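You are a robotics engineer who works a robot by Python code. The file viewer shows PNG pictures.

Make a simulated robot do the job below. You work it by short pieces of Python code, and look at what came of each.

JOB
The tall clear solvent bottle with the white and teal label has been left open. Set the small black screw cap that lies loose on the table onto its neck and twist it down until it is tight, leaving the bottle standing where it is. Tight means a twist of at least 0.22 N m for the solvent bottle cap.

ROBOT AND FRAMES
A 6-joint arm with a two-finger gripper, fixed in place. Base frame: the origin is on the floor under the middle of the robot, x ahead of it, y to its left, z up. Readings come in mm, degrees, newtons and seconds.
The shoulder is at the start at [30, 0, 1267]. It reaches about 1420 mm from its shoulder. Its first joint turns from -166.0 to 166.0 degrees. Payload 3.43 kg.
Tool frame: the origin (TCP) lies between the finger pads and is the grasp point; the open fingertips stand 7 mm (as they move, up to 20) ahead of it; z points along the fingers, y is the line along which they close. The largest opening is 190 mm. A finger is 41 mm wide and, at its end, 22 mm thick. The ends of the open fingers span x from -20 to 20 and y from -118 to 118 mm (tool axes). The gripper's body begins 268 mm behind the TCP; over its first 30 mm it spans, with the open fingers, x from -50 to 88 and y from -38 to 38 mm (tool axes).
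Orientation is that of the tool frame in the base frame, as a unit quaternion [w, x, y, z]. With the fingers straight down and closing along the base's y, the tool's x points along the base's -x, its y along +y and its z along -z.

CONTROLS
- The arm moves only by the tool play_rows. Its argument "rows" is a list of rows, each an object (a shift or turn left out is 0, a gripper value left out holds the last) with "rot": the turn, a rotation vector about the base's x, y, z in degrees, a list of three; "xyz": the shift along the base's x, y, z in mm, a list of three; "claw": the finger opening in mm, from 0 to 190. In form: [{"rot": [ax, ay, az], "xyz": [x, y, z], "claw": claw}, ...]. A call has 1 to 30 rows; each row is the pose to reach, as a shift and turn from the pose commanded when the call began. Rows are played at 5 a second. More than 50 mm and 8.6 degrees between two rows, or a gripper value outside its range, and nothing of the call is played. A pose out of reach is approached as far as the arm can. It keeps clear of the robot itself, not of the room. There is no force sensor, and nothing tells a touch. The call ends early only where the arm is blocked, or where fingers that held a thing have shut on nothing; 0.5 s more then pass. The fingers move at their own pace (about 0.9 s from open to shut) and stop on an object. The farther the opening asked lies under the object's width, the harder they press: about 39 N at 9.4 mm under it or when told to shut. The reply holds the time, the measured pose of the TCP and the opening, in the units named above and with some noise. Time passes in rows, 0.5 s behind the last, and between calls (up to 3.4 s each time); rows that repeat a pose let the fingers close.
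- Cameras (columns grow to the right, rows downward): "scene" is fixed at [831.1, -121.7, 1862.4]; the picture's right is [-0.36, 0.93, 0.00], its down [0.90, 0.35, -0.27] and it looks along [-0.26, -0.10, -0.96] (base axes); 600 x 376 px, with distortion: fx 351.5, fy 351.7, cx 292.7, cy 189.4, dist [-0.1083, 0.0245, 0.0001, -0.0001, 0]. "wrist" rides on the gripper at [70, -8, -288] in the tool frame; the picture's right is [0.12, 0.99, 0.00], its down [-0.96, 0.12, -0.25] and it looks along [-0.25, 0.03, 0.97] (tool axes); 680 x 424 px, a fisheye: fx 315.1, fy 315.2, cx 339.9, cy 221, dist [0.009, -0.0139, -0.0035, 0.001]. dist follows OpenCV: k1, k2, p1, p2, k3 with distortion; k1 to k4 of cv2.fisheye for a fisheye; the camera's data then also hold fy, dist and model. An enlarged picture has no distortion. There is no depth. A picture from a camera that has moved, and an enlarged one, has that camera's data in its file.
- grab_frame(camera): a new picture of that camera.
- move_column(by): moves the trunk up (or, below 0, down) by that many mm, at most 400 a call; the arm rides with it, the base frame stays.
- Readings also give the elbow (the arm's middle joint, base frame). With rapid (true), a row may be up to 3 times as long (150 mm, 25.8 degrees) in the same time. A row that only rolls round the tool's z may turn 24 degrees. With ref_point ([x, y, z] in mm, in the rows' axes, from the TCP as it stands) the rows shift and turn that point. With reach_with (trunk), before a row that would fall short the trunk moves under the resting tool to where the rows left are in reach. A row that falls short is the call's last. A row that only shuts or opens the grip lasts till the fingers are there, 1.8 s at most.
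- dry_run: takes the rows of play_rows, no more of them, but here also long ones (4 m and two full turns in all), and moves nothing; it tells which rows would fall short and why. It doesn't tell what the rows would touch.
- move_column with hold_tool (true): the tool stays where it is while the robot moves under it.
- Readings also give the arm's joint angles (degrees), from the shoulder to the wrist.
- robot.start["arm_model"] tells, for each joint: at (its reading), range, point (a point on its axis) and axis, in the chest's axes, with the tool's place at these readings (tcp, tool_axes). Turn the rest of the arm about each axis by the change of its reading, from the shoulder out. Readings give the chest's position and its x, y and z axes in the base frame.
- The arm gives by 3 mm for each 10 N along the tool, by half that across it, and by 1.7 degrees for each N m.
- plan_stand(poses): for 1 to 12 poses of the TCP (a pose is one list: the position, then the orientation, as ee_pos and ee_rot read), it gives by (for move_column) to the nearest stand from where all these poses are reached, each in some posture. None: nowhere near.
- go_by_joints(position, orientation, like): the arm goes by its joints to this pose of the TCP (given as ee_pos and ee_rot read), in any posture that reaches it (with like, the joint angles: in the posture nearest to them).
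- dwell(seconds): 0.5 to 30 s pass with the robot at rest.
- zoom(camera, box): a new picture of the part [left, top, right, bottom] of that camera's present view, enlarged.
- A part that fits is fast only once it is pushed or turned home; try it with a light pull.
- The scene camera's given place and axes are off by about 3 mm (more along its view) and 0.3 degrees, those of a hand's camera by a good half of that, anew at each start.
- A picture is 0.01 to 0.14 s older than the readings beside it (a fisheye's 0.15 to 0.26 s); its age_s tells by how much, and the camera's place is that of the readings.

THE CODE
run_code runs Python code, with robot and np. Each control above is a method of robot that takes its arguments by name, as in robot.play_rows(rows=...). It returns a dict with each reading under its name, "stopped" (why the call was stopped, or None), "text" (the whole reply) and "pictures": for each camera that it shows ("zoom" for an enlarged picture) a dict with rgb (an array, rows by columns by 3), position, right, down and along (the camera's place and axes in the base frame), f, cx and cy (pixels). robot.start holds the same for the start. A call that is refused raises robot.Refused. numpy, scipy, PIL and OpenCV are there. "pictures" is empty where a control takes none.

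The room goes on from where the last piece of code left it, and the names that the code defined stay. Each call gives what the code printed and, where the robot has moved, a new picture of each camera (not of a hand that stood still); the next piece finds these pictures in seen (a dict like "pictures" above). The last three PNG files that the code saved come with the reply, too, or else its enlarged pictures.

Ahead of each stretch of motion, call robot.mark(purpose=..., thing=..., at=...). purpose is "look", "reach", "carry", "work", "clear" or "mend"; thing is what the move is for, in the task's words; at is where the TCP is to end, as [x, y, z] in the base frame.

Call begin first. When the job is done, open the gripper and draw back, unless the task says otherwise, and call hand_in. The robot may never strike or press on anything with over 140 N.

Request:
begin()

```text
The code runs in /workdir/runs/start0.
clock: 0.0
ee_pos: [406.5, -506.4, 1164.6]
ee_rot: [0.0, 0.0, 1.0, 0.0]
opening: 189.6
joint angles: [53.4, 21.1, 0.0, 102.6, 0.0, 56.3, -53.4]
elbow: [175.7, -197.7, 1781.9]
trunk travel left (down, up): [-244.0, 196.0]
chest position: [1.0, 0.2, 1264.4]
chest axes: [[1.0, -0.0002, -0.0005], [0.0002, 1.0, 0.0001], [0.0005, -0.0001, 1.0]]
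at 0 s; pictures: scene, wrist
```

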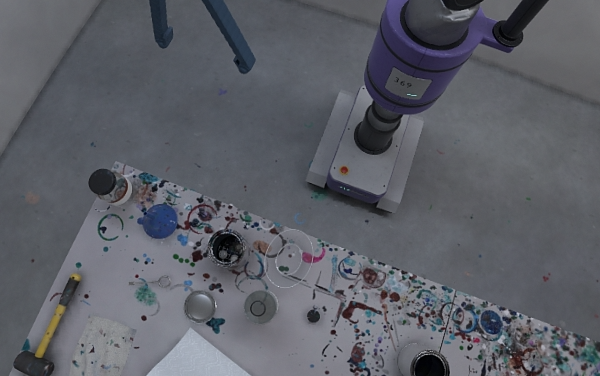

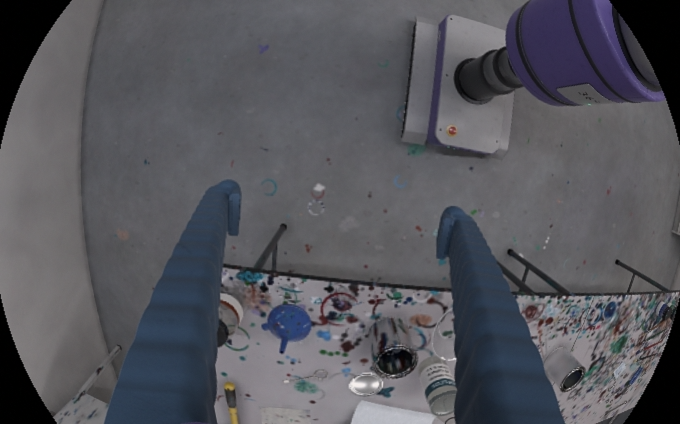

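```python
print({k:(v if k not in('pictures',) else None) for k,v in robot.start.items()})
from PIL import Image
for c,p in robot.start['pictures'].items():
    print(c,{k:v for k,v in p.items() if k!='rgb'})
z1=robot.zoom(camera='scene',box=[180,210,380,376])
z2=robot.zoom(camera='scene',box=[235,275,335,338])
z3=robot.zoom(camera='wrist',box=[370,324,530,424])
for z in (z1,z2,z3):
    print({k:v for k,v in z['pictures']['zoom'].items() if k!='rgb'}, z['pictures']['zoom']['rgb'].shape)
```

```text
{'stopped': None, 'text': 'clock: 0.0\nee_pos: [406.5, -506.4, 1164.6]\nee_rot: [0.0, 0.0, 1.0, 0.0]\nopening: 189.6\njoint angles: [53.4, 21.1, 0.0, 102.6, 0.0, 56.3, -53.4]\nelbow: [175.7, -197.7, 1781.9]\ntrunk travel left (down, up): [-244.0, 196.0]\nchest position: [1.0, 0.2, 1264.4]\nchest axes: [[1.0, -0.0002, -0.0005], [0.0002, 1.0, 0.0001], [0.0005, -0.0001, 1.0]]', 'clock': 0.0, 'ee_pos': [406.5, -506.4, 1164.6], 'ee_rot': [0.0, 0.0, 1.0, 0.0], 'opening': 189.6, 'joint angles': [53.4, 21.1, 0.0, 102.6, 0.0, 56.3, -53.4], 'elbow': [175.7, -197.7, 1781.9], 'trunk travel left (down, up)': [-244.0, 196.0], 'chest position': [1.0, 0.2, 1264.4], 'chest axes': [[1.0, -0.0002, -0.0005], [0.0002, 1.0, 0.0001], [0.0005, -0.0001, 1.0]], 'pictures': None, 'arm_model': {'at': [53.4, 21.1, 0.0, 102.57, -0.01, 56.34, -53.39], 'range': [[-164.0, 164.0], [-84.0, 118.0], [0.0, 0.0], [2.0, 147.0], [-164.0, 164.0], [-115.0, 115.0], [-172.0, 172.0]], 'point': [[29.5, 0.1, -176.5], [29.4, 0.1, 1.5], [66.0, -49.3, 161.1], [176.5, -198.3, 517.2], [259.7, -310.3, 478.4], [404.9, -505.7, 316.4], [404.9, -505.7, 246.4]], 'axis': [[0.0005, -0.0001, -1.0], [0.8028, 0.5963, 0.0004], [0.0, 0.0, 0.0], [0.8028, 0.5963, 0.0004], [0.4965, -0.6682, -0.554], [0.8028, 0.5963, 0.0003], [0.0004, -0.0001,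 -1.0]], 'slides': [False, False, False, False, False, False, False], 'tcp': [405.1, -505.7, -98.6], 'tool_axes': [[-1.0, 0.0, -0.0004], [0.0, 1.0, -0.0001], [0.0004, -0.0001, -1.0]]}}
scene {'position': array([ 831.1, -121.7, 1862.4]), 'right': array([-0.3591,  0.9333,  0.    ]), 'down': array([ 0.8978,  0.3454, -0.2732]), 'along': array([-0.255 , -0.0981, -0.9619]), 'f': 351.5, 'cx': 292.7, 'cy': 189.4, 'fy': 351.7, 'dist': array([-1.083e-01,  2.450e-02,  1.000e-04, -1.000e-04,  0.000e+00]), 'model': 'radial', 'age_s': 0.097}
wrist {'position': array([ 334.1, -514.7, 1452.2]), 'right': array([-1.192e-01,  9.929e-01,  5.000e-04]), 'down': array([0.962 , 0.1154, 0.2471]), 'along': array([ 0.2453,  0.03  , -0.969 ]), 'f': 315.1, 'cx': 339.9, 'cy': 221.0, 'fy': 315.2, 'dist': array([ 0.009 , -0.0139, -0.0035,  0.001 ]), 'model': 'fisheye', 'age_s': 0.187}
{'position': array([ 831.1, -121.7, 1862.4]), 'right': array([-0.3591,  0.9333,  0.    ]), 'down': array([ 0.8978,  0.3454, -0.2732]), 'along': array([-0.255 , -0.0981, -0.9619]), 'f': 761.3, 'cx': 328.9, 'cy': -44.7, 'age_s': 0.097} (377, 600, 3)
{'position': array([ 831.1, -121.7, 1862.4]), 'right': array([-0.3591,  0.9333,  0.    ]), 'down': array([ 0.8978,  0.3454, -0.2732]), 'along': array([-0.255 , -0.0981, -0.9619]), 'f': 2012.8, 'cx': 345.1, 'cy': -492.9, 'age_s': 0.097} (377, 600, 3)
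{'position': array([ 334.1, -514.7, 1452.2]), 'right': array([-1.192e-01,  9.929e-01,  5.000e-04]), 'down': array([0.962 , 0.1154, 0.2471]), 'along': array([ 0.2453,  0.03  , -0.969 ]), 'f': 924.1, 'cx': -91.8, 'cy': -229.1, 'age_s': 0.187} (680, 680, 3)
at 0 s; pictures: 002_zoom.png, 003_zoom.png, 004_zoom.png
```

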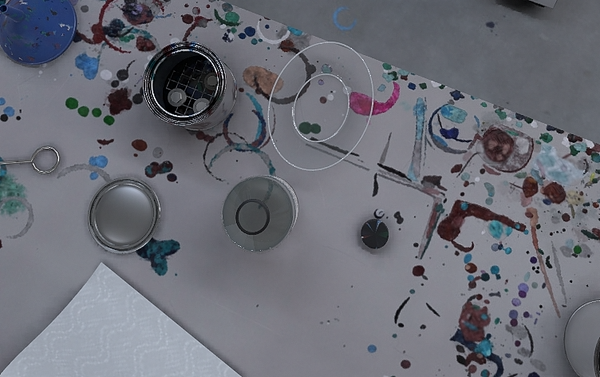

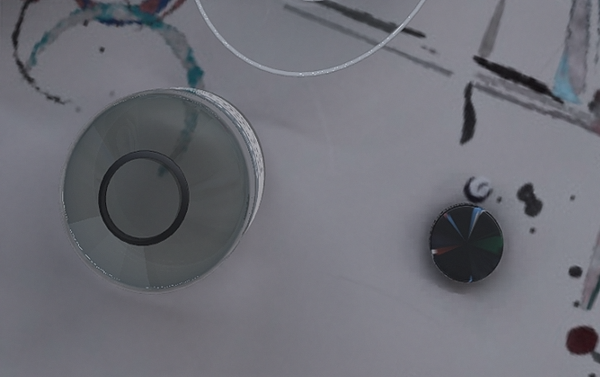

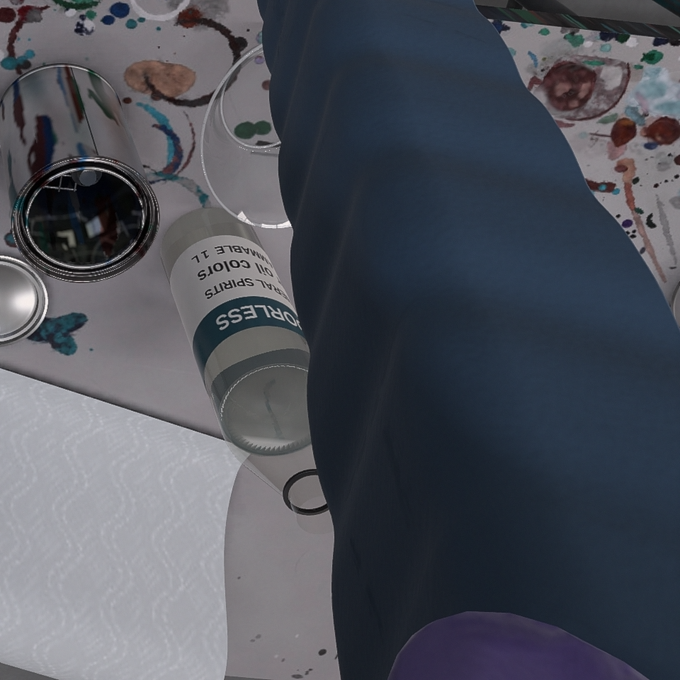

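```python
import cv2
from scipy.spatial.transform import Rotation as R
np.set_printoptions(precision=2,suppress=True)
def ray(p,u,v):
    if 'dist' in p:
        K=np.array([[p['f'],0,p['cx']],[0,p['fy'],p['cy']],[0,0,1]])
        pt=np.array([[[u,v]]],float)
        x,y=(cv2.fisheye.undistortPoints(pt,K,np.array(p['dist'])) if p['model']=='fisheye' else cv2.undistortPoints(pt,K,np.array(p['dist'])))[0,0]
    else: x,y=(u-p['cx'])/p['f'],(v-p['cy'])/p['f']
    d=x*p['right']+y*p['down']+p['along']
    return np.array(p['position']),d/np.linalg.norm(d)
def tri(*rs):
    A=sum(np.eye(3)-np.outer(d,d) for o,d in rs);b=sum((np.eye(3)-np.outer(d,d))@o for o,d in rs)
    X=np.linalg.solve(A,b)
    return X,[round(float(np.linalg.norm(np.cross(X-o,d))),2) for o,d in rs]
def onz(p,u,v,z):
    o,d=ray(p,u,v);return o+d*(z-o[2])/d[2]
def proj(p,X):
    X=np.atleast_2d(X)-p['position']
    c=np.stack([X@p['right'],X@p['down'],X@p['along']],1)
    if 'dist' in p:
        K=np.array([[p['f'],0,p['cx']],[0,p['fy'],p['cy']],[0,0,1]])
        if p['model']=='fisheye': return cv2.fisheye.projectPoints(c[None],np.zeros(3),np.zeros(3),K,np.array(p['dist']))[0][0]
        return cv2.projectPoints(c,np.zeros(3),np.zeros(3),K,np.array(p['dist']))[0][:,0]
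    return c[:,:2]/c[:,2:]*p['f']+[p['cx'],p['cy']]
Z1,Z2,Z3=[z['pictures']['zoom'] for z in (z1,z2,z3)]
print('neck',tri(ray(Z2,143.5,198),ray(Z3,309,492)))
print('green',tri(ray(Z1,311,129),ray(Z3,253,130)))
print('tan',tri(ray(Z1,262,80),ray(Z3,160,78)))
print('teal',tri(ray(Z1,160,256),ray(Z3,60,331)))
print('can rim',tri(ray(Z1,185,84),ray(Z3,86,219)))
print('redspots',tri(ray(Z1,554,192),ray(Z3,661,130)))
z4=robot.zoom(camera='scene',box=[260,220,340,300])
z5=robot.zoom(camera='scene',box=[293,297,335,333])
z6=robot.zoom(camera='scene',box=[230,280,290,335])
for z in (z4,z5,z6):
    print({k:v for k,v in z['pictures']['zoom'].items() if k in('f','cx','cy')}, z['pictures']['zoom']['rgb'].shape)
```

```text
neck (array([ 905.1 , -182.17,  983.21]), [0.41, 0.41])
green (array([ 786.05, -165.31,  766.39]), [0.66, 0.66])
tan (array([ 746.78, -254.47,  767.13]), [2.04, 2.04])
teal (array([1014.79, -294.23,  763.44]), [0.91, 0.91])
can rim (array([ 796.08, -330.33,  883.84]), [1.34, 1.34])
redspots (array([744.39, 177.51, 767.6 ]), [1.25, 1.25])
{'f': 1626.5, 'cx': 265.4, 'cy': -141.6} (377, 600, 3)
{'f': 3506.4, 'cx': 83.2, 'cy': -1084.1} (377, 600, 3)
{'f': 2298.5, 'cx': 518.5, 'cy': -596.5} (377, 600, 3)
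at 0 s; pictures: 005_zoom.png, 006_zoom.png, 007_zoom.png
```

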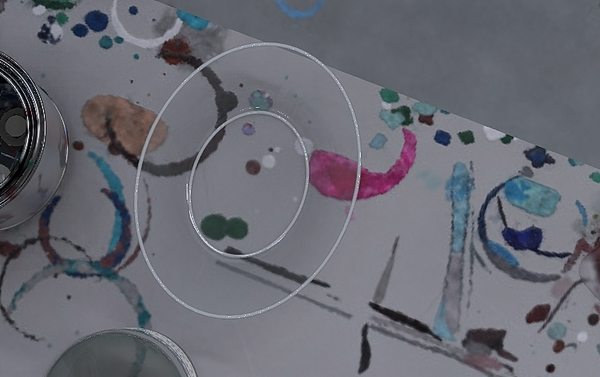

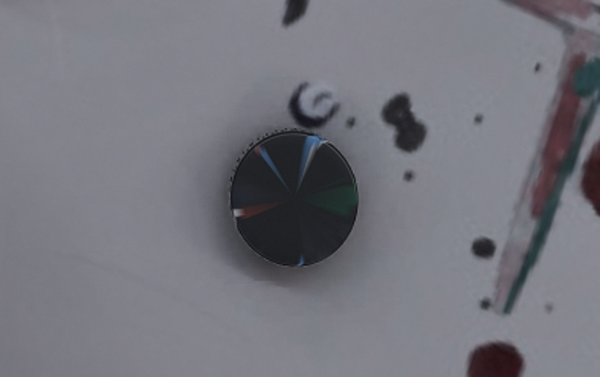

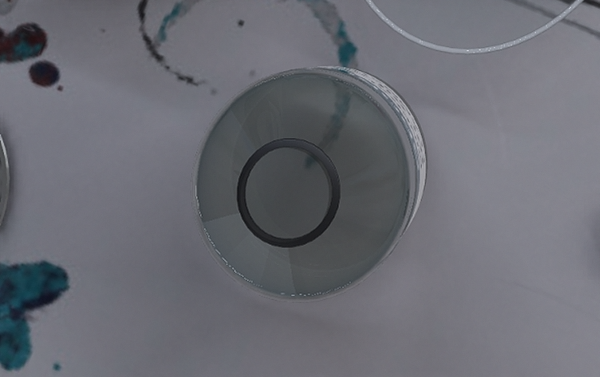

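```python
Z4,Z5,Z6=[z['pictures']['zoom'] for z in (z4,z5,z6)]
for z in (780,790):
    pts=[onz(Z5,*uv,z) for uv in [(231,200),(358,198),(297,133),(292,266)]]
    print(np.mean(pts,0),np.linalg.norm(pts[0]-pts[1]),np.linalg.norm(pts[2]-pts[3]))
pts=[onz(Z6,*uv,983) for uv in [(237,194),(341,191),(290,138),(287,247)]]
print(np.mean(pts,0),np.linalg.norm(pts[0]-pts[1]),np.linalg.norm(pts[2]-pts[3]))
pts=[onz(Z6,*uv,920) for uv in [(193,186),(416,180),(310,68),(300,299)]]
print(np.mean(pts,0),np.linalg.norm(pts[0]-pts[1]),np.linalg.norm(pts[2]-pts[3]))
z7=robot.zoom(camera='wrist',box=[415,374,480,424]);Z7=z7['pictures']['zoom']
im=Z7['rgb'].astype(float);im=np.clip((im-70)*3,0,255).astype(np.uint8);Image.fromarray(im).save('a.png')
print({k:v for k,v in Z7.items() if k in('f','cx','cy')})
z8=robot.zoom(camera='scene',box=[0,140,376,376]);Image.fromarray(z8['pictures']['zoom']['rgb']).save('b.png')
z8=robot.zoom(camera='wrist',box=[200,150,480,290]);Image.fromarray(z8['pictures']['zoom']['rgb']).save('c.png');Z8=z8['pictures']['zoom']
```

```text
[884.02 -35.52 780.  ] 36.93279122412671 36.46507358250972
[883.53 -36.32 790.  ] 36.5915791839925 36.12818265879842
[ 905.25 -182.38  983.  ] 37.67749819157641 37.419266523239735
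[ 904.98 -182.3   920.  ] 86.6738836728739 85.1836769179399
{'f': 2258.2, 'cx': -596.4, 'cy': -1192.1}
at 0 s; pictures: a.png, b.png, c.png
```

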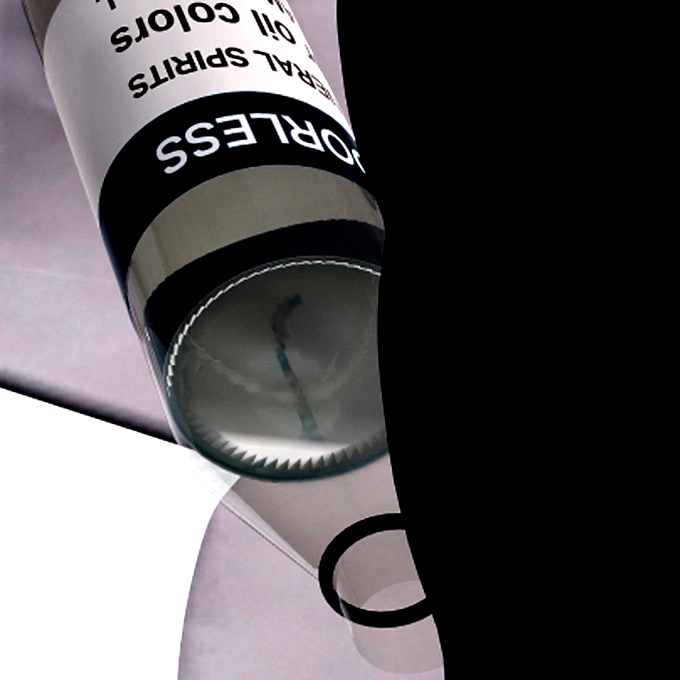

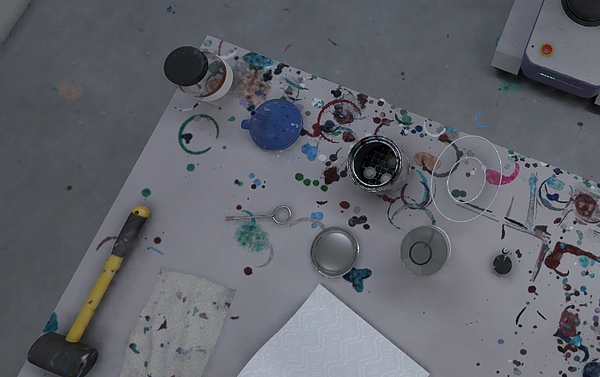

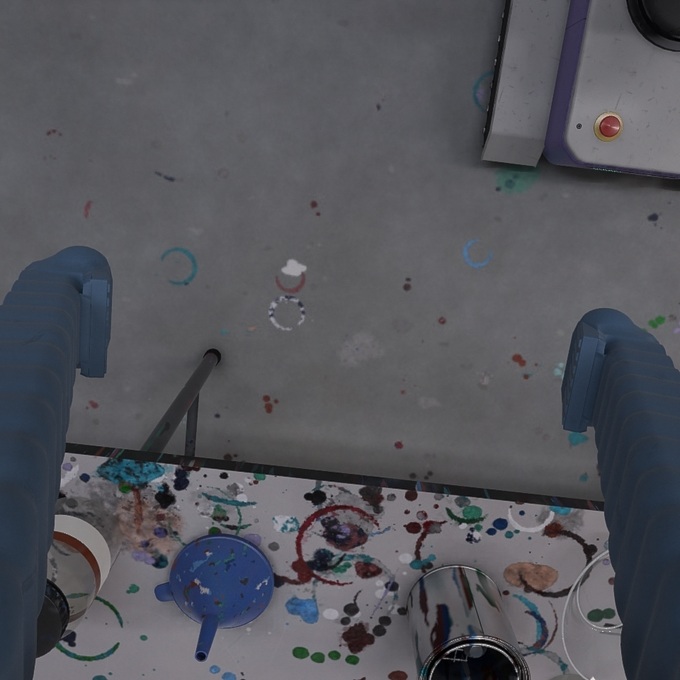

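```python
for z in (983,995,1000,1005): print(z,proj(Z7,[905.1,-182.2,z]))
for i in range(4):
    g=robot.grab_frame(camera='wrist');print(g['text'], g['pictures']['wrist']['position'],g['pictures']['wrist']['right']*100,list(g.keys()))
R0=R.from_quat([0,1,0,0])
cmd={'p':np.array([406.5,-506.4,1164.6]),'yaw':0.0}
def mkrows(path):
    rows=[]
    for p,yaw,claw in path:
        a=yaw-cmd['yaw']
        r={'xyz':[float(x) for x in (np.array(p)-cmd['p'])],'rot':[0,0,float(a)]}
        if claw is not None:r['claw']=float(claw)
        rows.append(r)
    return rows
def rot_of(r):
    w,x,y,z=r['ee_rot'];return R.from_quat([x,y,z,w])
def report(r):
    e=(rot_of(r)*(R.from_euler('z',cmd['yaw'],degrees=True)*R0).inv()).as_rotvec(degrees=True)
    print('t',r['clock'],'stopped',r['stopped'],'cmd',cmd['p'],round(cmd['yaw'],2),'pos',r['ee_pos'],'dpos',np.array(r['ee_pos'])-cmd['p'],'drot',e,'open',r['opening'],'q',r['joint angles'])
def play(path):
    r=robot.play_rows(rows=mkrows(path))
    cmd['p']=np.array(path[-1][0],float);cmd['yaw']=float(path[-1][1])
    report(r)
    if r['stopped']:print(r['text'])
    return r
P0=cmd['p'].copy();P1=np.array([884,-36,1164.]);P2=np.array([884,-36,830.])
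bez=lambda t:(1-t)**2*P0+2*t*(1-t)*P1+t*t*P2
print(robot.dry_run(rows=mkrows([(bez(t),60*t,None) for t in np.linspace(.1,1,10)]+[([884,-36,787],60,None),([884,-36,1050],110,None),([905,-182,1050],152,None),([905,-182,1000],152,None)]+[([905,-182,1000],a,None) for a in (70,0,-90,-180)]))['text'])
def campose(p,yaw):
    Rm=(R.from_euler('z',yaw,degrees=True)*R0)
    w=dict(robot.start['pictures']['wrist']);Rz=R.from_euler('z',yaw,degrees=True)
    w['position']=p+Rz.apply(w['position']-P0)
    for k in('right','down','along'):w[k]=Rz.apply(w[k])
    return w,Rm
for t in (.3,.4,.5,.6):
    w,Rm=campose(bez(t),60*t)
    print(t,bez(t),proj(w,[[884,-36,780],[905,-182,1000],[905,-182,765]]).round().tolist())
    print('  fingers',[proj(w,bez(t)+Rm.apply([[0,s*y,z] for y in (30,65)])).round().tolist() for s in(-1,1) for z in (0,-130,-200)])
```

```text
983 [[381.43 569.56]]
995 [[400.63 615.39]]
1000 [[408.85 635.02]]
1005 [[417.21 654.98]]
taken [ 334.1 -514.7 1452.2] [-11.92  99.29   0.05] ['stopped', 'text', 'taken', 'pictures']
taken [ 334.1 -514.7 1452.2] [-11.92  99.29   0.05] ['stopped', 'text', 'taken', 'pictures']
taken [ 334.1 -514.7 1452.2] [-11.92  99.29   0.05] ['stopped', 'text', 'taken', 'pictures']
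taken [ 334.1 -514.7 1452.2] [-11.92  99.29   0.05] ['stopped', 'text', 'taken', 'pictures']
every row is in reach
0.3 [ 650.02 -266.5  1134.23] [[387.0, 311.0], [321.0, 356.0], [327.0, 293.0]]
  fingers [[[308.0, 217.0], [271.0, 213.0]], [[285.0, 272.0], [225.0, 264.0]], [[254.0, 350.0], [166.0, 332.0]], [[371.0, 224.0], [406.0, 228.0]], [[393.0, 284.0], [450.0, 289.0]], [[421.0, 366.0], [502.0, 364.0]]]
0.4 [ 712.1  -205.34 1110.78] [[366.0, 288.0], [286.0, 318.0], [303.0, 261.0]]
  fingers [[[308.0, 217.0], [271.0, 213.0]], [[285.0, 272.0], [225.0, 264.0]], [[254.0, 350.0], [166.0, 332.0]], [[371.0, 224.0], [406.0, 228.0]], [[393.0, 284.0], [450.0, 289.0]], [[421.0, 366.0], [502.0, 364.0]]]
0.5 [ 764.62 -153.6  1080.65] [[351.0, 264.0], [258.0, 276.0], [286.0, 228.0]]
  fingers [[[308.0, 217.0], [271.0, 213.0]], [[285.0, 272.0], [225.0, 264.0]], [[254.0, 350.0], [166.0, 332.0]], [[371.0, 224.0], [406.0, 228.0]], [[393.0, 284.0], [450.0, 289.0]], [[421.0, 366.0], [502.0, 364.0]]]
0.6 [ 807.6  -111.26 1043.86] [[341.0, 242.0], [235.0, 231.0], [276.0, 196.0]]
  fingers [[[308.0, 217.0], [271.0, 213.0]], [[285.0, 272.0], [225.0, 264.0]], [[254.0, 350.0], [166.0, 332.0]], [[371.0, 224.0], [406.0, 228.0]], [[393.0, 284.0], [450.0, 289.0]], [[421.0, 366.0], [502.0, 364.0]]]
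at 0 s; pictures: scene, wrist
```

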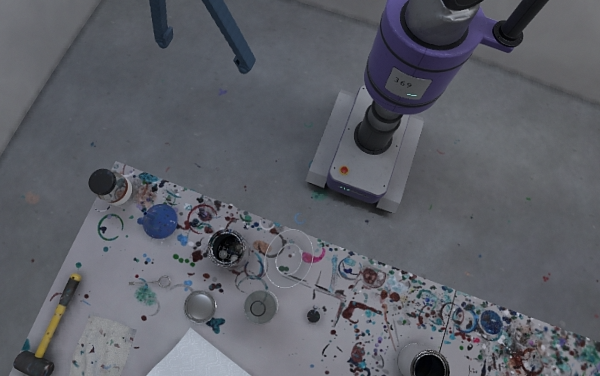

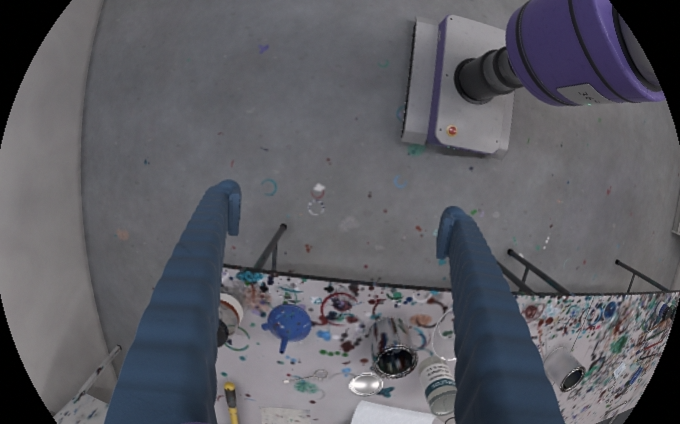

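```python
robot.mark(purpose='reach',thing='small black screw cap',at=[884,-36,788])
clawf=lambda t:max(66,190-200*t)
ts=[.012,.04]+list(np.linspace(.075,.35,8))
ts=[.012,.04,.075,.11,.148,.187,.227,.27,.315,.35]
r=play([(bez(t),60*t,clawf(t)) for t in ts])
print(r['text'])
def zoomat(cam,X,half,name=None,gain=None):
    p=robot.grab_frame(camera=cam)['pictures'][cam]
    u,v=proj(p,X)[0]
    hx=half;hy=half if cam=='wrist' else half*376/600
    H,W=p['rgb'].shape[:2]
    z=robot.zoom(camera=cam,box=[int(max(0,round(u-hx))),int(max(0,round(v-hy))),int(min(W,round(u+hx))),int(min(H,round(v+hy)))])['pictures']['zoom']
    if name:
        im=z['rgb'].astype(float)
        if gain: im=np.clip((im-gain[0])*gain[1],0,255)
        Image.fromarray(im.astype(np.uint8)).save(name)
    print(name,'f',z['f'],'X at',proj(z,X)[0])
    return z
A1=zoomat('wrist',[884,-36,775],25,'a.png',(0,1.7))
A2=zoomat('wrist',[905,-182,990],32,'b.png',(20,1.9))
A3=zoomat('wrist',[905,-182,880],75,'c.png',(0,1.5))
```

```text
t 3.1 stopped None cmd [ 682.26 -234.74 1123.34] 21.0 pos [679.8, -235.3, 1125.6] dpos [-2.46 -0.56  2.26] drot [ 0.07  0.25 -0.02] open 119.8 q [19.9, 28.5, 0.0, 95.6, 0.0, 56.1, -40.9]
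clock: 3.1
ee_pos: [679.8, -235.3, 1125.6]
ee_rot: [-0.002, -0.182, 0.983, 0.001]
opening: 119.8
joint angles: [19.9, 28.5, 0.0, 95.6, 0.0, 56.1, -40.9]
elbow: [324.2, -104.0, 1743.5]
joints allow a turn about the tool's z of: [210.0, -130.0]
trunk travel left (down, up): [-244.0, 196.0]
chest position: [1.2, 0.2, 1264.4]
chest axes: [[1.0, -0.0001, -0.0006], [0.0001, 1.0, 0.0], [0.0006, 0.0, 1.0]]
a.png f 2536.7 X at [335.65 332.54]
b.png f 2536.7 X at [351.88 319.12]
c.png f 1254.7 X at [355.08 307.36]
at 3 s; pictures: scene, wrist, a.png, b.png, c.png
```

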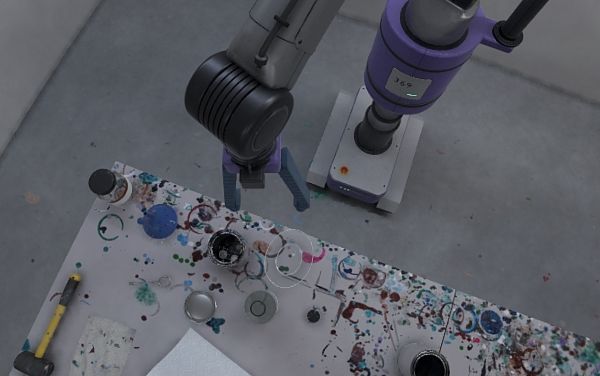

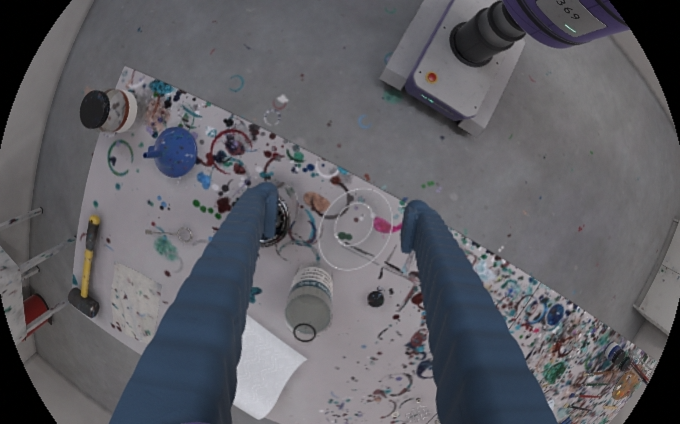

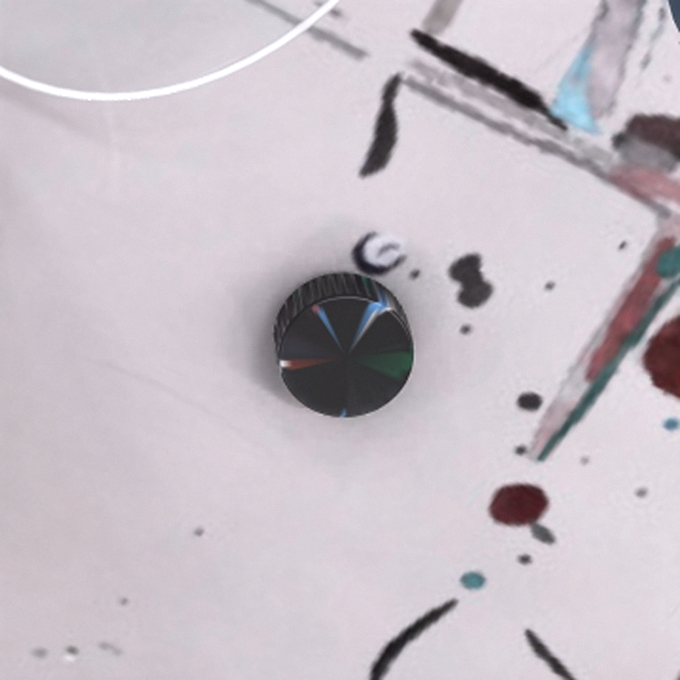

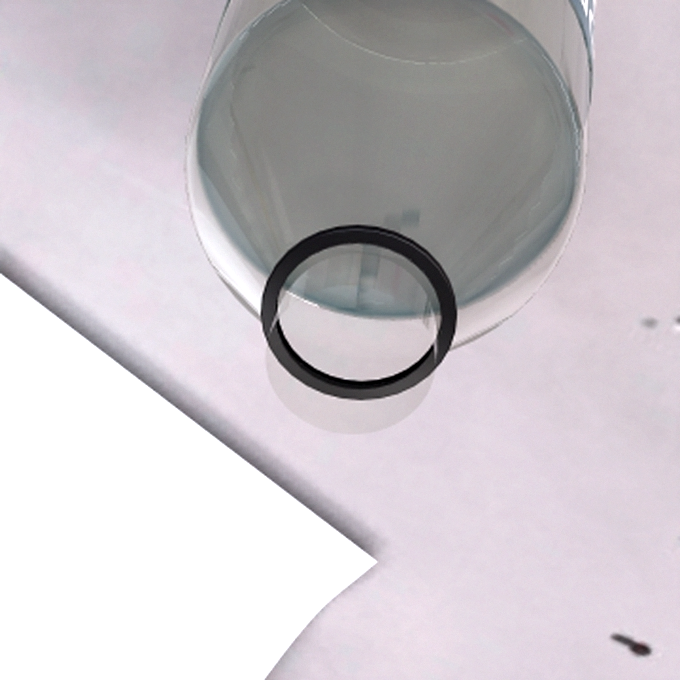

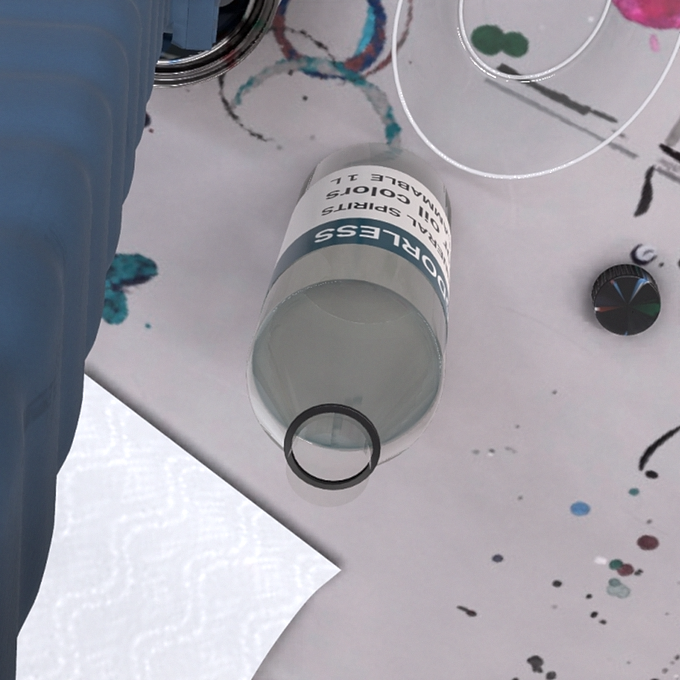

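```python
print(A1['position'])
print('cap top',tri(ray(Z5,294.5,199.5),ray(A1,346.5,356.5)))
print('spots',[tri(ray(Z5,*a),ray(A1,*b)) for a,b in [((484,247),(529,401)),((409,176),(466,329)),((479,119),(550,286)),((351,123),(415,274))]])
print('ring',tri(ray(Z6,289,192.5),ray(A2,359,314)),tri(ray(Z3,309,492),ray(A2,359,314)),tri(ray(Z3,309,492),ray(A2,359,314),ray(Z6,289,192.5)))
print('green',tri(ray(Z1,311,129),ray(A3,500,41)),tri(ray(Z3,253,130),ray(A3,500,41)))
def circ(c,r,n=72):
    a=np.linspace(0,2*np.pi,n,endpoint=False);return np.array(c)+np.stack([r*np.cos(a),r*np.sin(a),0*a],1)
def overlay(p,cs,name,gain=(0,1.7)):
    im=np.clip((p['rgb'].astype(float)-gain[0])*gain[1],0,255).astype(np.uint8).copy()
    cols=[(255,0,0),(0,200,0),(0,80,255),(255,160,0),(255,0,255)]
    for i,(c,r) in enumerate(cs):
        for u,v in proj(p,circ(c,r,48)): cv2.circle(im,(int(round(u)),int(round(v))),1,cols[i%5],-1)
    Image.fromarray(im).save(name)
C,_=tri(ray(Z5,294.5,199.5),ray(A1,346.5,356.5))
N,_=tri(ray(Z6,289,192.5),ray(A2,359,314))
C=onz(A1,346.5,356.5,C[2]);N=onz(A2,359,314,N[2])
overlay(A1,[(C,18.2),(C-[0,0,14],18.2)],'a.png')
overlay(A2,[(N,18.7),(N+[0,0,14],16)],'b.png',(60,2.5))
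```

```text
[ 618.8 -269.7 1413.3]
cap top (array([883.24, -35.72, 789.53]), [0.67, 0.67])
spots [(array([876.45,  20.82, 777.4 ]), [0.37, 0.37]), (array([865.82,  -5.82, 776.99]), [0.58, 0.58]), (array([843.6 ,   7.95, 777.4 ]), [0.53, 0.53]), (array([858.09, -26.53, 776.69]), [0.63, 0.63])]
ring (array([ 904.59, -181.44,  988.57]), [0.5, 0.5]) (array([ 910.82, -178.7 ,  978.53]), [0.31, 0.31]) (array([ 905.66, -181.4 ,  984.01]), [1.21, 1.86, 0.94])
green (array([ 786.62, -165.65,  770.53]), [0.02, 0.02]) (array([ 787.88, -163.99,  763.77]), [0.74, 0.74])
at 3 s; pictures: a.png, b.png
```

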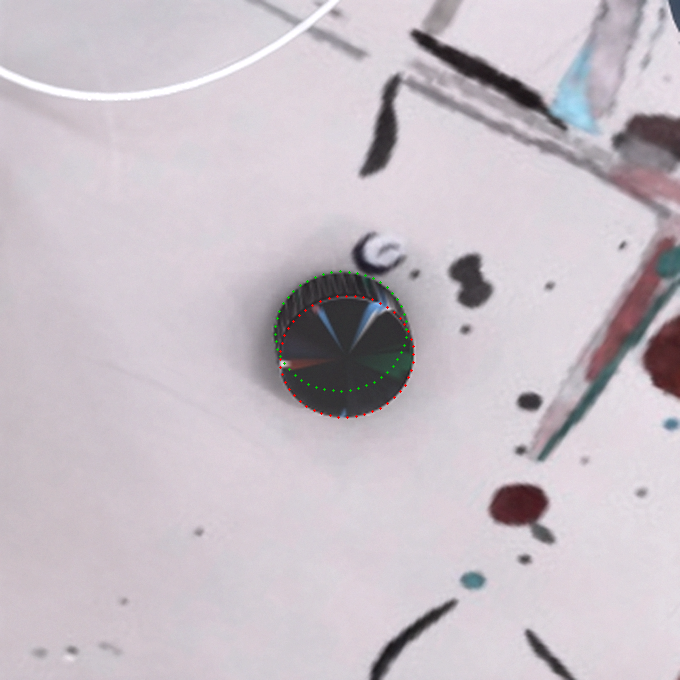

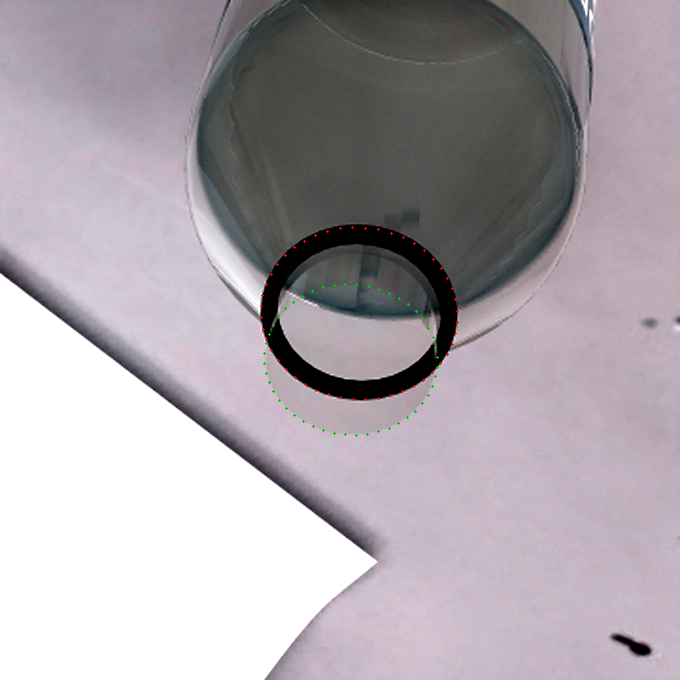

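```python
A4=zoomat('wrist',[830,-60,770],75)
ts=[.37,.41,.46,.52,.58,.64,.70,.76,.82,.87,.92,.96,.99,1.0]
r=play([(bez(t),60*t,clawf(t)) for t in ts])
B1=zoomat('wrist',[884,-36,775],50,'a.png',(0,1.6))
B2=zoomat('wrist',[850,-36,775],110,'b.png',(0,1.4))
Image.fromarray(np.clip(A4['rgb']*1.4,0,255).astype(np.uint8)).save('c.png')
```

```text
None f 1299.8 X at [320.5 314.9]
t 6.5 stopped None cmd [884. -36. 830.] 60.0 pos [882.5, -35.2, 831.6] dpos [-1.5  0.8  1.6] drot [0.1  0.06 0.  ] open 65.9 q [2.4, 59.4, 0.0, 75.1, 0.0, 45.5, -62.4]
a.png f 2096.5 X at [339.71 345.4 ]
b.png f 865.8 X at [324.48 357.13]
at 7 s; pictures: scene, wrist, a.png, b.png, c.png
```

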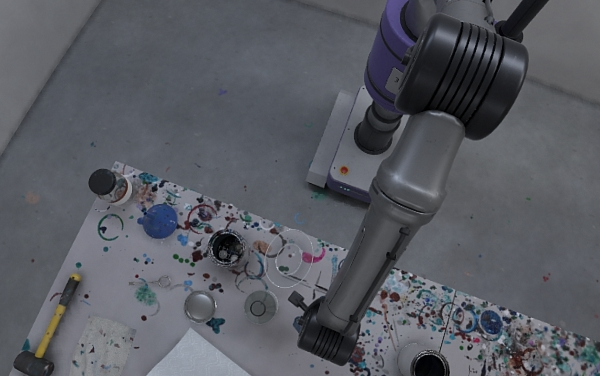

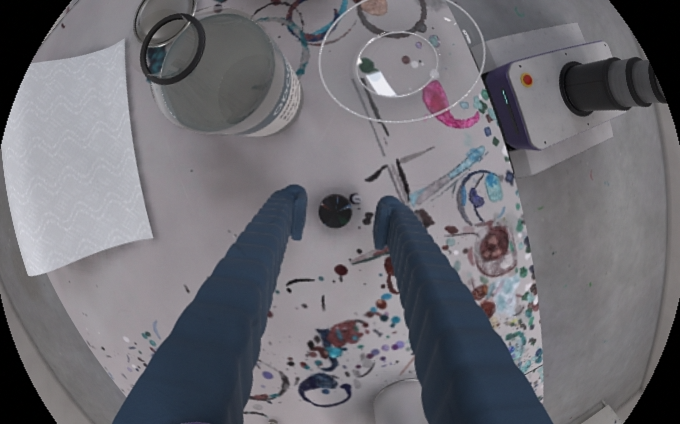

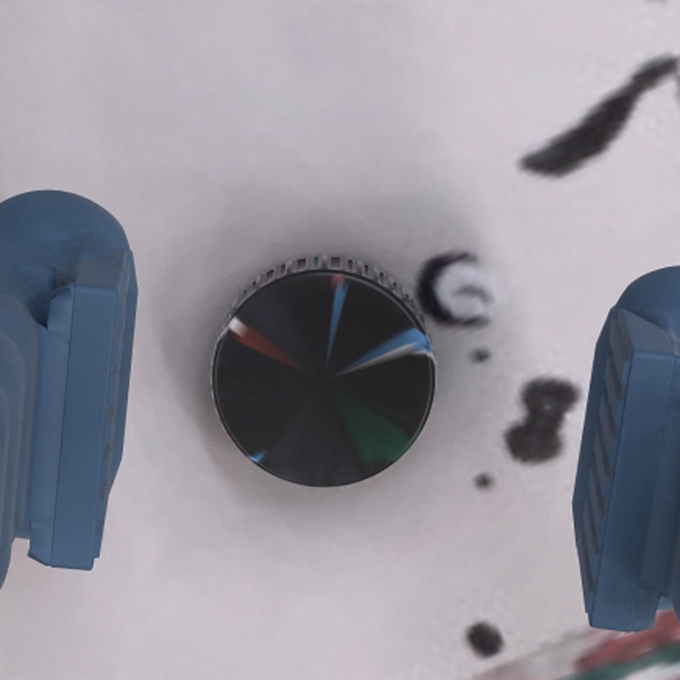

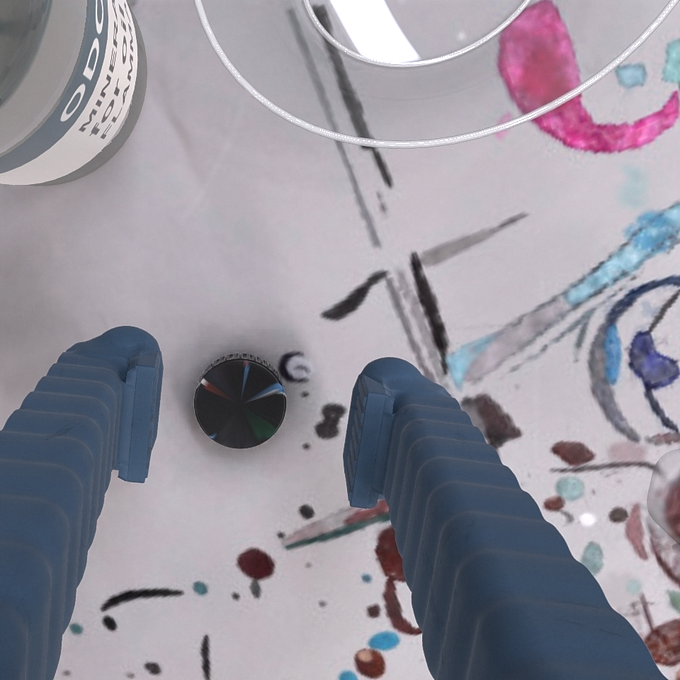

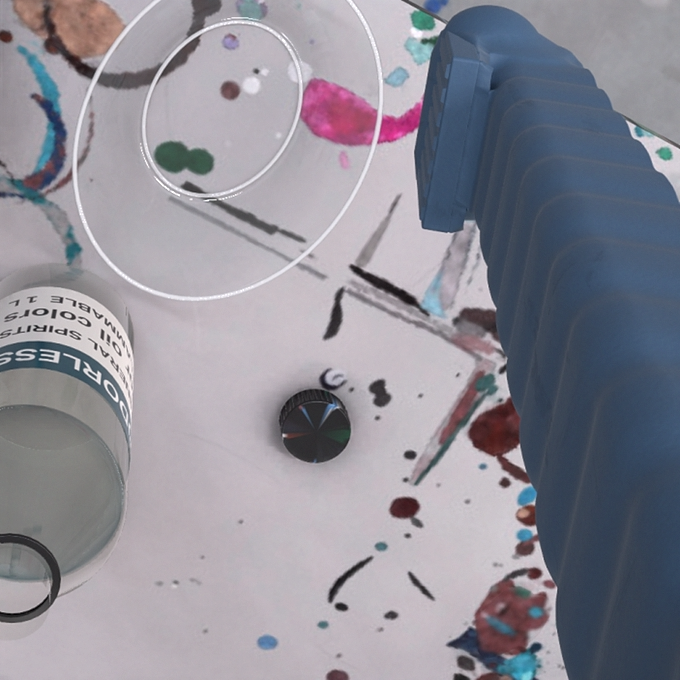

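```python
B3=zoomat('wrist',[905,-182,985],50,'a.png',(0,1.6))
B4=zoomat('wrist',[850,-36,775],110)
B5=zoomat('wrist',[790,-150,770],70)
B6=zoomat('wrist',[884,-36,775],50)
for n,p in dict(A1=A1,A2=A2,A3=A3,A4=A4,B1=B1,B2=B2,B3=B3,B4=B4,B6=B6).items():print(n,p['position'],p['along']*100,p['age_s'])
def ortho(p,z,x0=700,x1=1100,y0=-380,y1=200,res=.5):
    xs=np.arange(x0,x1,res);ys=np.arange(y0,y1,res)
    X,Y=np.meshgrid(xs,ys,indexing='ij')
    uv=proj(p,np.stack([X.ravel(),Y.ravel(),np.full(X.size,z)],1)).reshape(X.shape+(2,)).astype(np.float32)
    im=cv2.remap(p['rgb'],uv[...,0],uv[...,1],cv2.INTER_LINEAR)
    H,W=p['rgb'].shape[:2]
    ok=(uv[...,0]>1)&(uv[...,0]<W-2)&(uv[...,1]>1)&(uv[...,1]<H-2)
    return cv2.GaussianBlur(cv2.cvtColor(im,cv2.COLOR_RGB2GRAY).astype(np.float32),(0,0),1.5),ok
def match(pa,pb,z=768,x0=700,y0=-380,res=.5,h=26,s=20):
    a,oa=ortho(pa,z);b,ob=ortho(pb,z)
    m=cv2.erode((oa&ob).astype(np.uint8),np.ones((2*(h+s)+3,)*2,np.uint8),borderValue=0)
    pts=cv2.goodFeaturesToTrack(a,150,.02,24,mask=m,blockSize=9)
    out=[]
    if pts is None:return out
    for j,i in pts[:,0].astype(int):
        c=cv2.matchTemplate(b[i-h-s:i+h+s+1,j-h-s:j+h+s+1],a[i-h:i+h+1,j-h:j+h+1],cv2.TM_CCOEFF_NORMED)
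        k,l=np.unravel_index(c.argmax(),c.shape)
        if c.max()<.96 or min(k,l)==0 or max(k,l)==2*s:continue
        dk=.5*(c[k-1,l]-c[k+1,l])/(c[k-1,l]-2*c[k,l]+c[k+1,l]);dl=.5*(c[k,l-1]-c[k,l+1])/(c[k,l-1]-2*c[k,l]+c[k,l+1])
        Xa=np.array([x0+i*res,y0+j*res,z]);Xb=Xa+[(k+dk-s)*res,(l+dl-s)*res,0]
        out.append((proj(pa,Xa)[0],proj(pb,Xb)[0]))
    return out
views={'Z1':(Z1,'S'),'Z2':(Z2,'S'),'Z4':(Z4,'S'),'Z3':(Z3,0),'A3':(A3,1),'A4':(A4,2),'A1':(A1,1),'B4':(B4,3),'B5':(B5,3)}
M=[]
for a,b in [('Z1','Z3'),('Z1','A3'),('Z1','A4'),('Z1','B4'),('Z4','B5'),('A4','B4'),('A4','B5'),('A1','B4'),('Z3','A4'),('Z3','A3'),('Z3','B5'),('A3','A4')]:
    m=match(views[a][0],views[b][0]);print(a,b,len(m))
    if m:M.append((a,b,np.array([ray(views[a][0],*x[0])[1] for x in m]),np.array([ray(views[b][0],*x[1])[1] for x in m])))
from scipy.optimize import least_squares
def corr(p,g,x,d):
    A=np.stack([p['right'],p['down'],p['along']],1)
    if g=='S': return p['position']+x[1:4],R.from_rotvec(x[4:7],degrees=True).apply(d)
    k=13+6*g if g is not None else None
    dp=x[k:k+3] if k else 0;dr=x[k+3:k+6] if k else 0
    return p['position']+A@x[7:10]+dp,R.from_rotvec(A@x[10:13]+dr,degrees=True).apply(d)
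def res(x):
    o=[]
    for a,b,da,db in M:
        P=[]
        for n,d in((a,da),(b,db)):
            c,dd=corr(*views[n],x,d);P.append((c+dd*((x[0]-c[2])/dd[:,2:]))[:,:2])
        o.append((P[0]-P[1]).ravel()/.4)
    o+= [x[1:4]/3.5,x[4:7]/.3,x[7:10]/1.5,x[10:13]/.15]
    for g in range(4):o+=[x[13+6*g:16+6*g]/.5,x[16+6*g:19+6*g]/.08]
    return np.concatenate(o)
x0=np.zeros(37);x0[0]=768
sol=least_squares(res,x0,loss='soft_l1');x=sol.x
print(x[0],x[1:].reshape(-1,6),np.sqrt(np.diag(np.linalg.inv(sol.jac.T@sol.jac)))[:13],np.std(sol.fun))
cr=lambda p,g,u,v:corr(p,g,x,ray(p,u,v)[1])
print('cap',tri(cr(Z5,'S',294.5,199.5),cr(A1,1,346.5,356.5),cr(B1,3,324,378)))
print('ring',tri(cr(Z3,0,309,492),cr(A2,1,359,314),cr(Z6,'S',289,192.5)))
Image.fromarray(np.clip(B6['rgb']*1.6,0,255).astype(np.uint8)).save('b.png')
```

```text
a.png f 1030.5 X at [411.66 383.02]
None f 865.8 X at [324.48 357.13]
None f 1131.6 X at [314.59 395.74]
None f 2096.5 X at [339.71 345.4 ]
A1 [ 618.8 -269.7 1413.3] [ 21.6   11.78 -96.93] 0.171
A2 [ 618.8 -269.7 1413.3] [ 21.6   11.78 -96.93] 0.171
A3 [ 618.8 -269.7 1413.3] [ 21.6   11.78 -96.93] 0.171
A4 [ 618.8 -269.7 1413.3] [ 21.6   11.78 -96.93] 0.171
B1 [ 854.3 -101.7 1117.8] [  9.57  22.89 -96.88] 0.199
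B2 [ 854.3 -101.7 1117.8] [  9.57  22.89 -96.88] 0.199
B3 [ 854.3 -101.7 1117.8] [  9.57  22.89 -96.88] 0.199
B4 [ 854.3 -101.7 1117.8] [  9.57  22.89 -96.88] 0.199
B6 [ 854.3 -101.7 1117.8] [  9.57  22.89 -96.88] 0.199
Z1 Z3 22
Z1 A3 19
Z1 A4 51
Z1 B4 37
Z4 B5 9
A4 B4 21
A4 B5 7
A1 B4 10
Z3 A4 5
Z3 A3 7
Z3 B5 0
A3 A4 28
760.8973226631764 [[ 1.92  2.96  6.73  0.09 -0.13 -0.2 ]
 [ 0.22  0.7   0.87  0.03 -0.02  0.09]
 [-0.04 -0.28  0.09  0.   -0.02 -0.04]
 [-0.    0.3  -0.73 -0.03  0.01  0.01]
 [ 0.18 -0.02 -0.18 -0.01  0.04 -0.01]
 [-0.17 -0.04  0.86  0.04 -0.01  0.02]] [2.37 2.97 2.98 2.17 0.16 0.16 0.12 1.26 1.29 1.81 0.06 0.07 0.12] 1.7689101071270705
cap (array([889.16, -30.23, 774.04]), [0.4, 0.2, 0.59])
ring (array([ 910.44, -179.52,  978.63]), [1.15, 0.37, 0.83])
at 7 s; pictures: a.png, b.png
```

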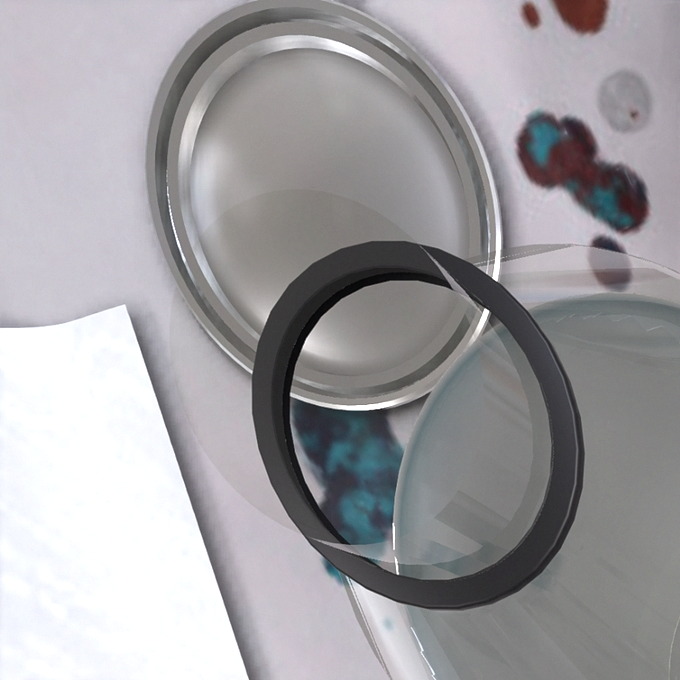

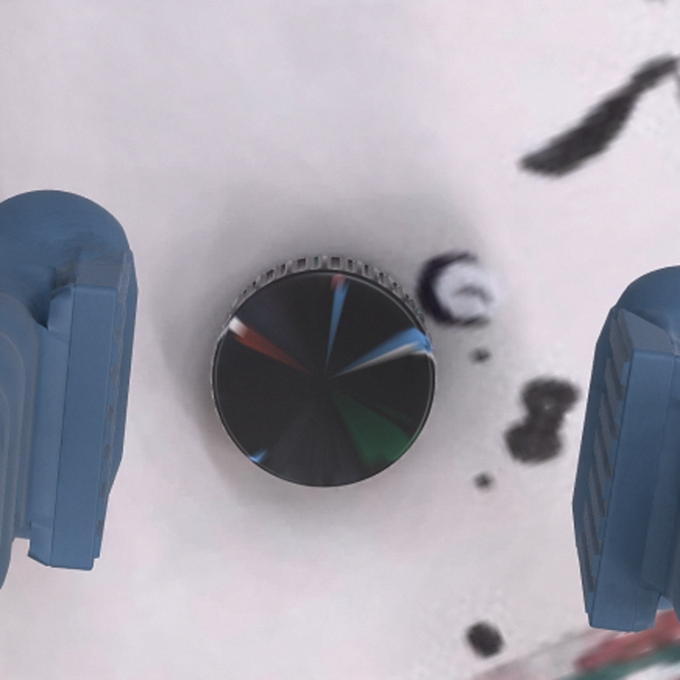

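```python
W0=robot.start['pictures']['wrist']
Acam=lambda p:np.stack([p['right'],p['down'],p['along']],1)
Rtc=R0.inv()*R.from_matrix(Acam(W0));ptc=R0.inv().apply(W0['position']-P0)
print(ptc)
def toolof(p):
    Rt=R.from_matrix(Acam(p))*Rtc.inv();return p['position']-Rt.apply(ptc),Rt
for p in (A1,B1,seen['wrist']):
    t,Rt=toolof(p);print(t,(Rt*R0.inv()).as_euler('zyx',degrees=True))
views['A4']=(A4,1)
for it in range(3):
    M2=[]
    for a,b,da,db in M:
        if views[a][1]==views[b][1]:continue
        P=[]
        for n,d in((a,da),(b,db)):
            c,dd=corr(*views[n],x,d);P.append((c+dd*((x[0]-c[2])/dd[:,2:]))[:,:2])
        e=np.linalg.norm(P[0]-P[1],axis=1);k=e<(1.5,.8,.5)[it]
        if k.sum():M2.append((a,b,da[k],db[k]))
    M=M2
    sol=least_squares(res,x,loss='soft_l1');x=sol.x
print([(a,b,len(c)) for a,b,c,d in M])
print(x[0],x[1:].reshape(-1,6),np.sqrt(np.diag(np.linalg.inv(sol.jac.T@sol.jac)))[:13],np.std(sol.fun))
print('cap',tri(cr(Z5,'S',294.5,199.5),cr(A1,1,346.5,356.5),cr(B1,3,324,378)))
print('ring',tri(cr(Z3,0,309,492),cr(A2,1,359,314),cr(Z6,'S',289,192.5),cr(B3,3,415,423)))
print('cap raw',onz(B1,324,378,774.5))
t,Rt=toolof(B1)
def intool(p,u,v,z):
    t,Rt=toolof(p);o,d=ray(p,u,v);o=Rt.inv().apply(o-t);d=Rt.inv().apply(d);return o+d*(z-o[2])/d[2]
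for z in (-25,-20,-15):
    q=np.array([intool(B1,*uv,z) for uv in [(98,287),(92,569),(633,350),(591,627)]]);print(q,q.mean(0))
for z in (15,20):
    q=np.array([intool(B1,*uv,z) for uv in [(132,250),(614,307)]]);print(q,q.mean(0))
robot.zoom(camera='wrist',box=[265,175,330,245]);robot.zoom(camera='wrist',box=[350,188,415,258])
```

```text
[  72.4   -8.3 -287.6]
[ 682.74 -235.44 1125.62] [21.02  0.13  0.11]
[883.   -34.42 830.27] [59.93  0.08  0.09]
[883.   -34.42 830.27] [59.93  0.08  0.09]
[('Z1', 'Z3', 21), ('Z1', 'A3', 16), ('Z1', 'A4', 46), ('Z1', 'B4', 32), ('Z4', 'B5', 8), ('A4', 'B4', 19), ('A4', 'B5', 5), ('A1', 'B4', 7), ('Z3', 'A4', 5), ('Z3', 'A3', 7)]
760.0729123819584 [[ 1.22  2.53  6.88  0.12 -0.19 -0.2 ]
 [-0.21  0.83  0.91  0.01 -0.02  0.09]
 [-0.05 -0.23  0.03 -0.01  0.   -0.04]
 [ 0.16  0.14 -0.69 -0.    0.04 -0.01]
 [ 0.   -0.   -0.    0.   -0.    0.  ]
 [-0.13  0.03  0.39  0.03 -0.02  0.02]] [2.21 2.84 2.9  2.21 0.15 0.15 0.13 1.22 1.35 1.84 0.07 0.07 0.12] 0.37249655017354827
cap (array([889.76, -30.21, 773.71]), [0.41, 0.2, 0.6])
ring (array([ 910.09, -180.15,  979.28]), [1.22, 0.61, 1.18, 0.96])
cap raw [888.7  -31.79 774.5 ]
[[ 21.48 -34.65 -25.  ]
 [-16.04 -32.08 -25.  ]
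 [ 21.49  34.02 -25.  ]
 [-16.2   34.19 -25.  ]] [  2.68   0.37 -25.  ]
[[ 20.51 -35.16 -20.  ]
 [-17.72 -32.53 -20.  ]
 [ 20.52  34.83 -20.  ]
 [-17.89  35.   -20.  ]] [  1.35   0.54 -20.  ]
[[ 19.54 -35.66 -15.  ]
 [-19.41 -32.99 -15.  ]
 [ 19.55  35.63 -15.  ]
 [-19.57  35.81 -15.  ]] [  0.03   0.7  -15.  ]
[[ 19.75 -34.24  15.  ]
 [ 19.77  36.72  15.  ]] [19.76  1.24 15.  ]
[[ 18.88 -34.67  20.  ]
 [ 18.9   37.47  20.  ]] [18.89  1.4  20.  ]
at 7 s; pictures: 041_zoom.png, 042_zoom.png
```

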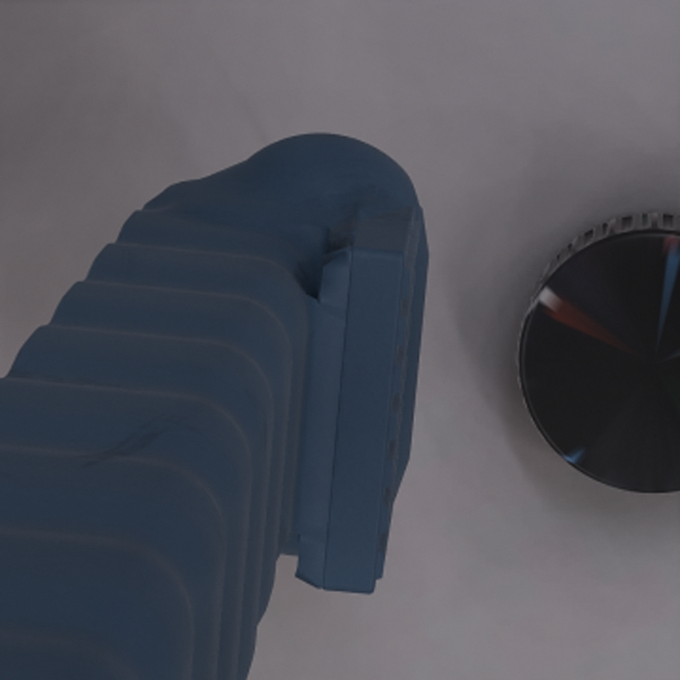

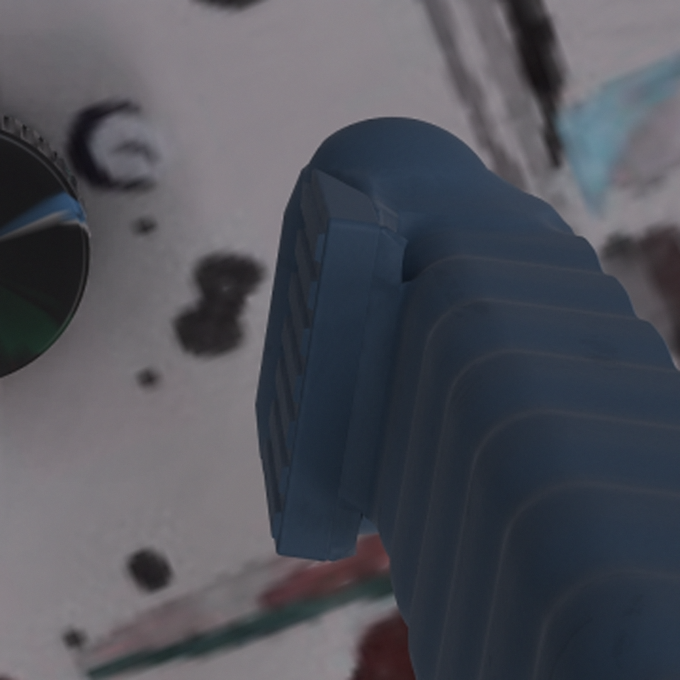

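```python
G=np.array([890.8,-33,781.5])
robot.mark(purpose='reach',thing='small black screw cap',at=G.tolist())
S=cmd['p'].copy()
path=[]
for fxy,fz,cl in [(.3,.12,64),(.7,.38,60),(1,.66,56),(1,.88,52),(1,1,50)]:
    path.append((S+(G-S)*[fxy,fxy,fz],60,cl))
path+=[(G,60,42),(G,60,34),(G,60,22)]
r=play(path)
C1=zoomat('wrist',[890,-31,774],45,'a.png',(0,1.6))
C2=zoomat('wrist',[850,-36,775],110,'b.png',(0,1.4))
C3=zoomat('wrist',[910,-180,980],60)
print(toolof(C1)[0])
```

```text
t 14.0 stopped None cmd [890.8 -33.  781.5] 60.0 pos [889.4, -33.3, 791.9] dpos [-1.4 -0.3 10.4] drot [0.3  0.17 0.  ] open 24.5 q [2.3, 63.2, 0.0, 72.4, 0.5, 44.6, -62.7]
a.png f 2345.2 X at [339.44 342.41]
b.png f 858.4 X at [319.64 357.05]
None f 679.1 X at [409.91 318.  ]
[889.93 -30.31 793.03]
at 14 s; pictures: scene, wrist, a.png, b.png
```

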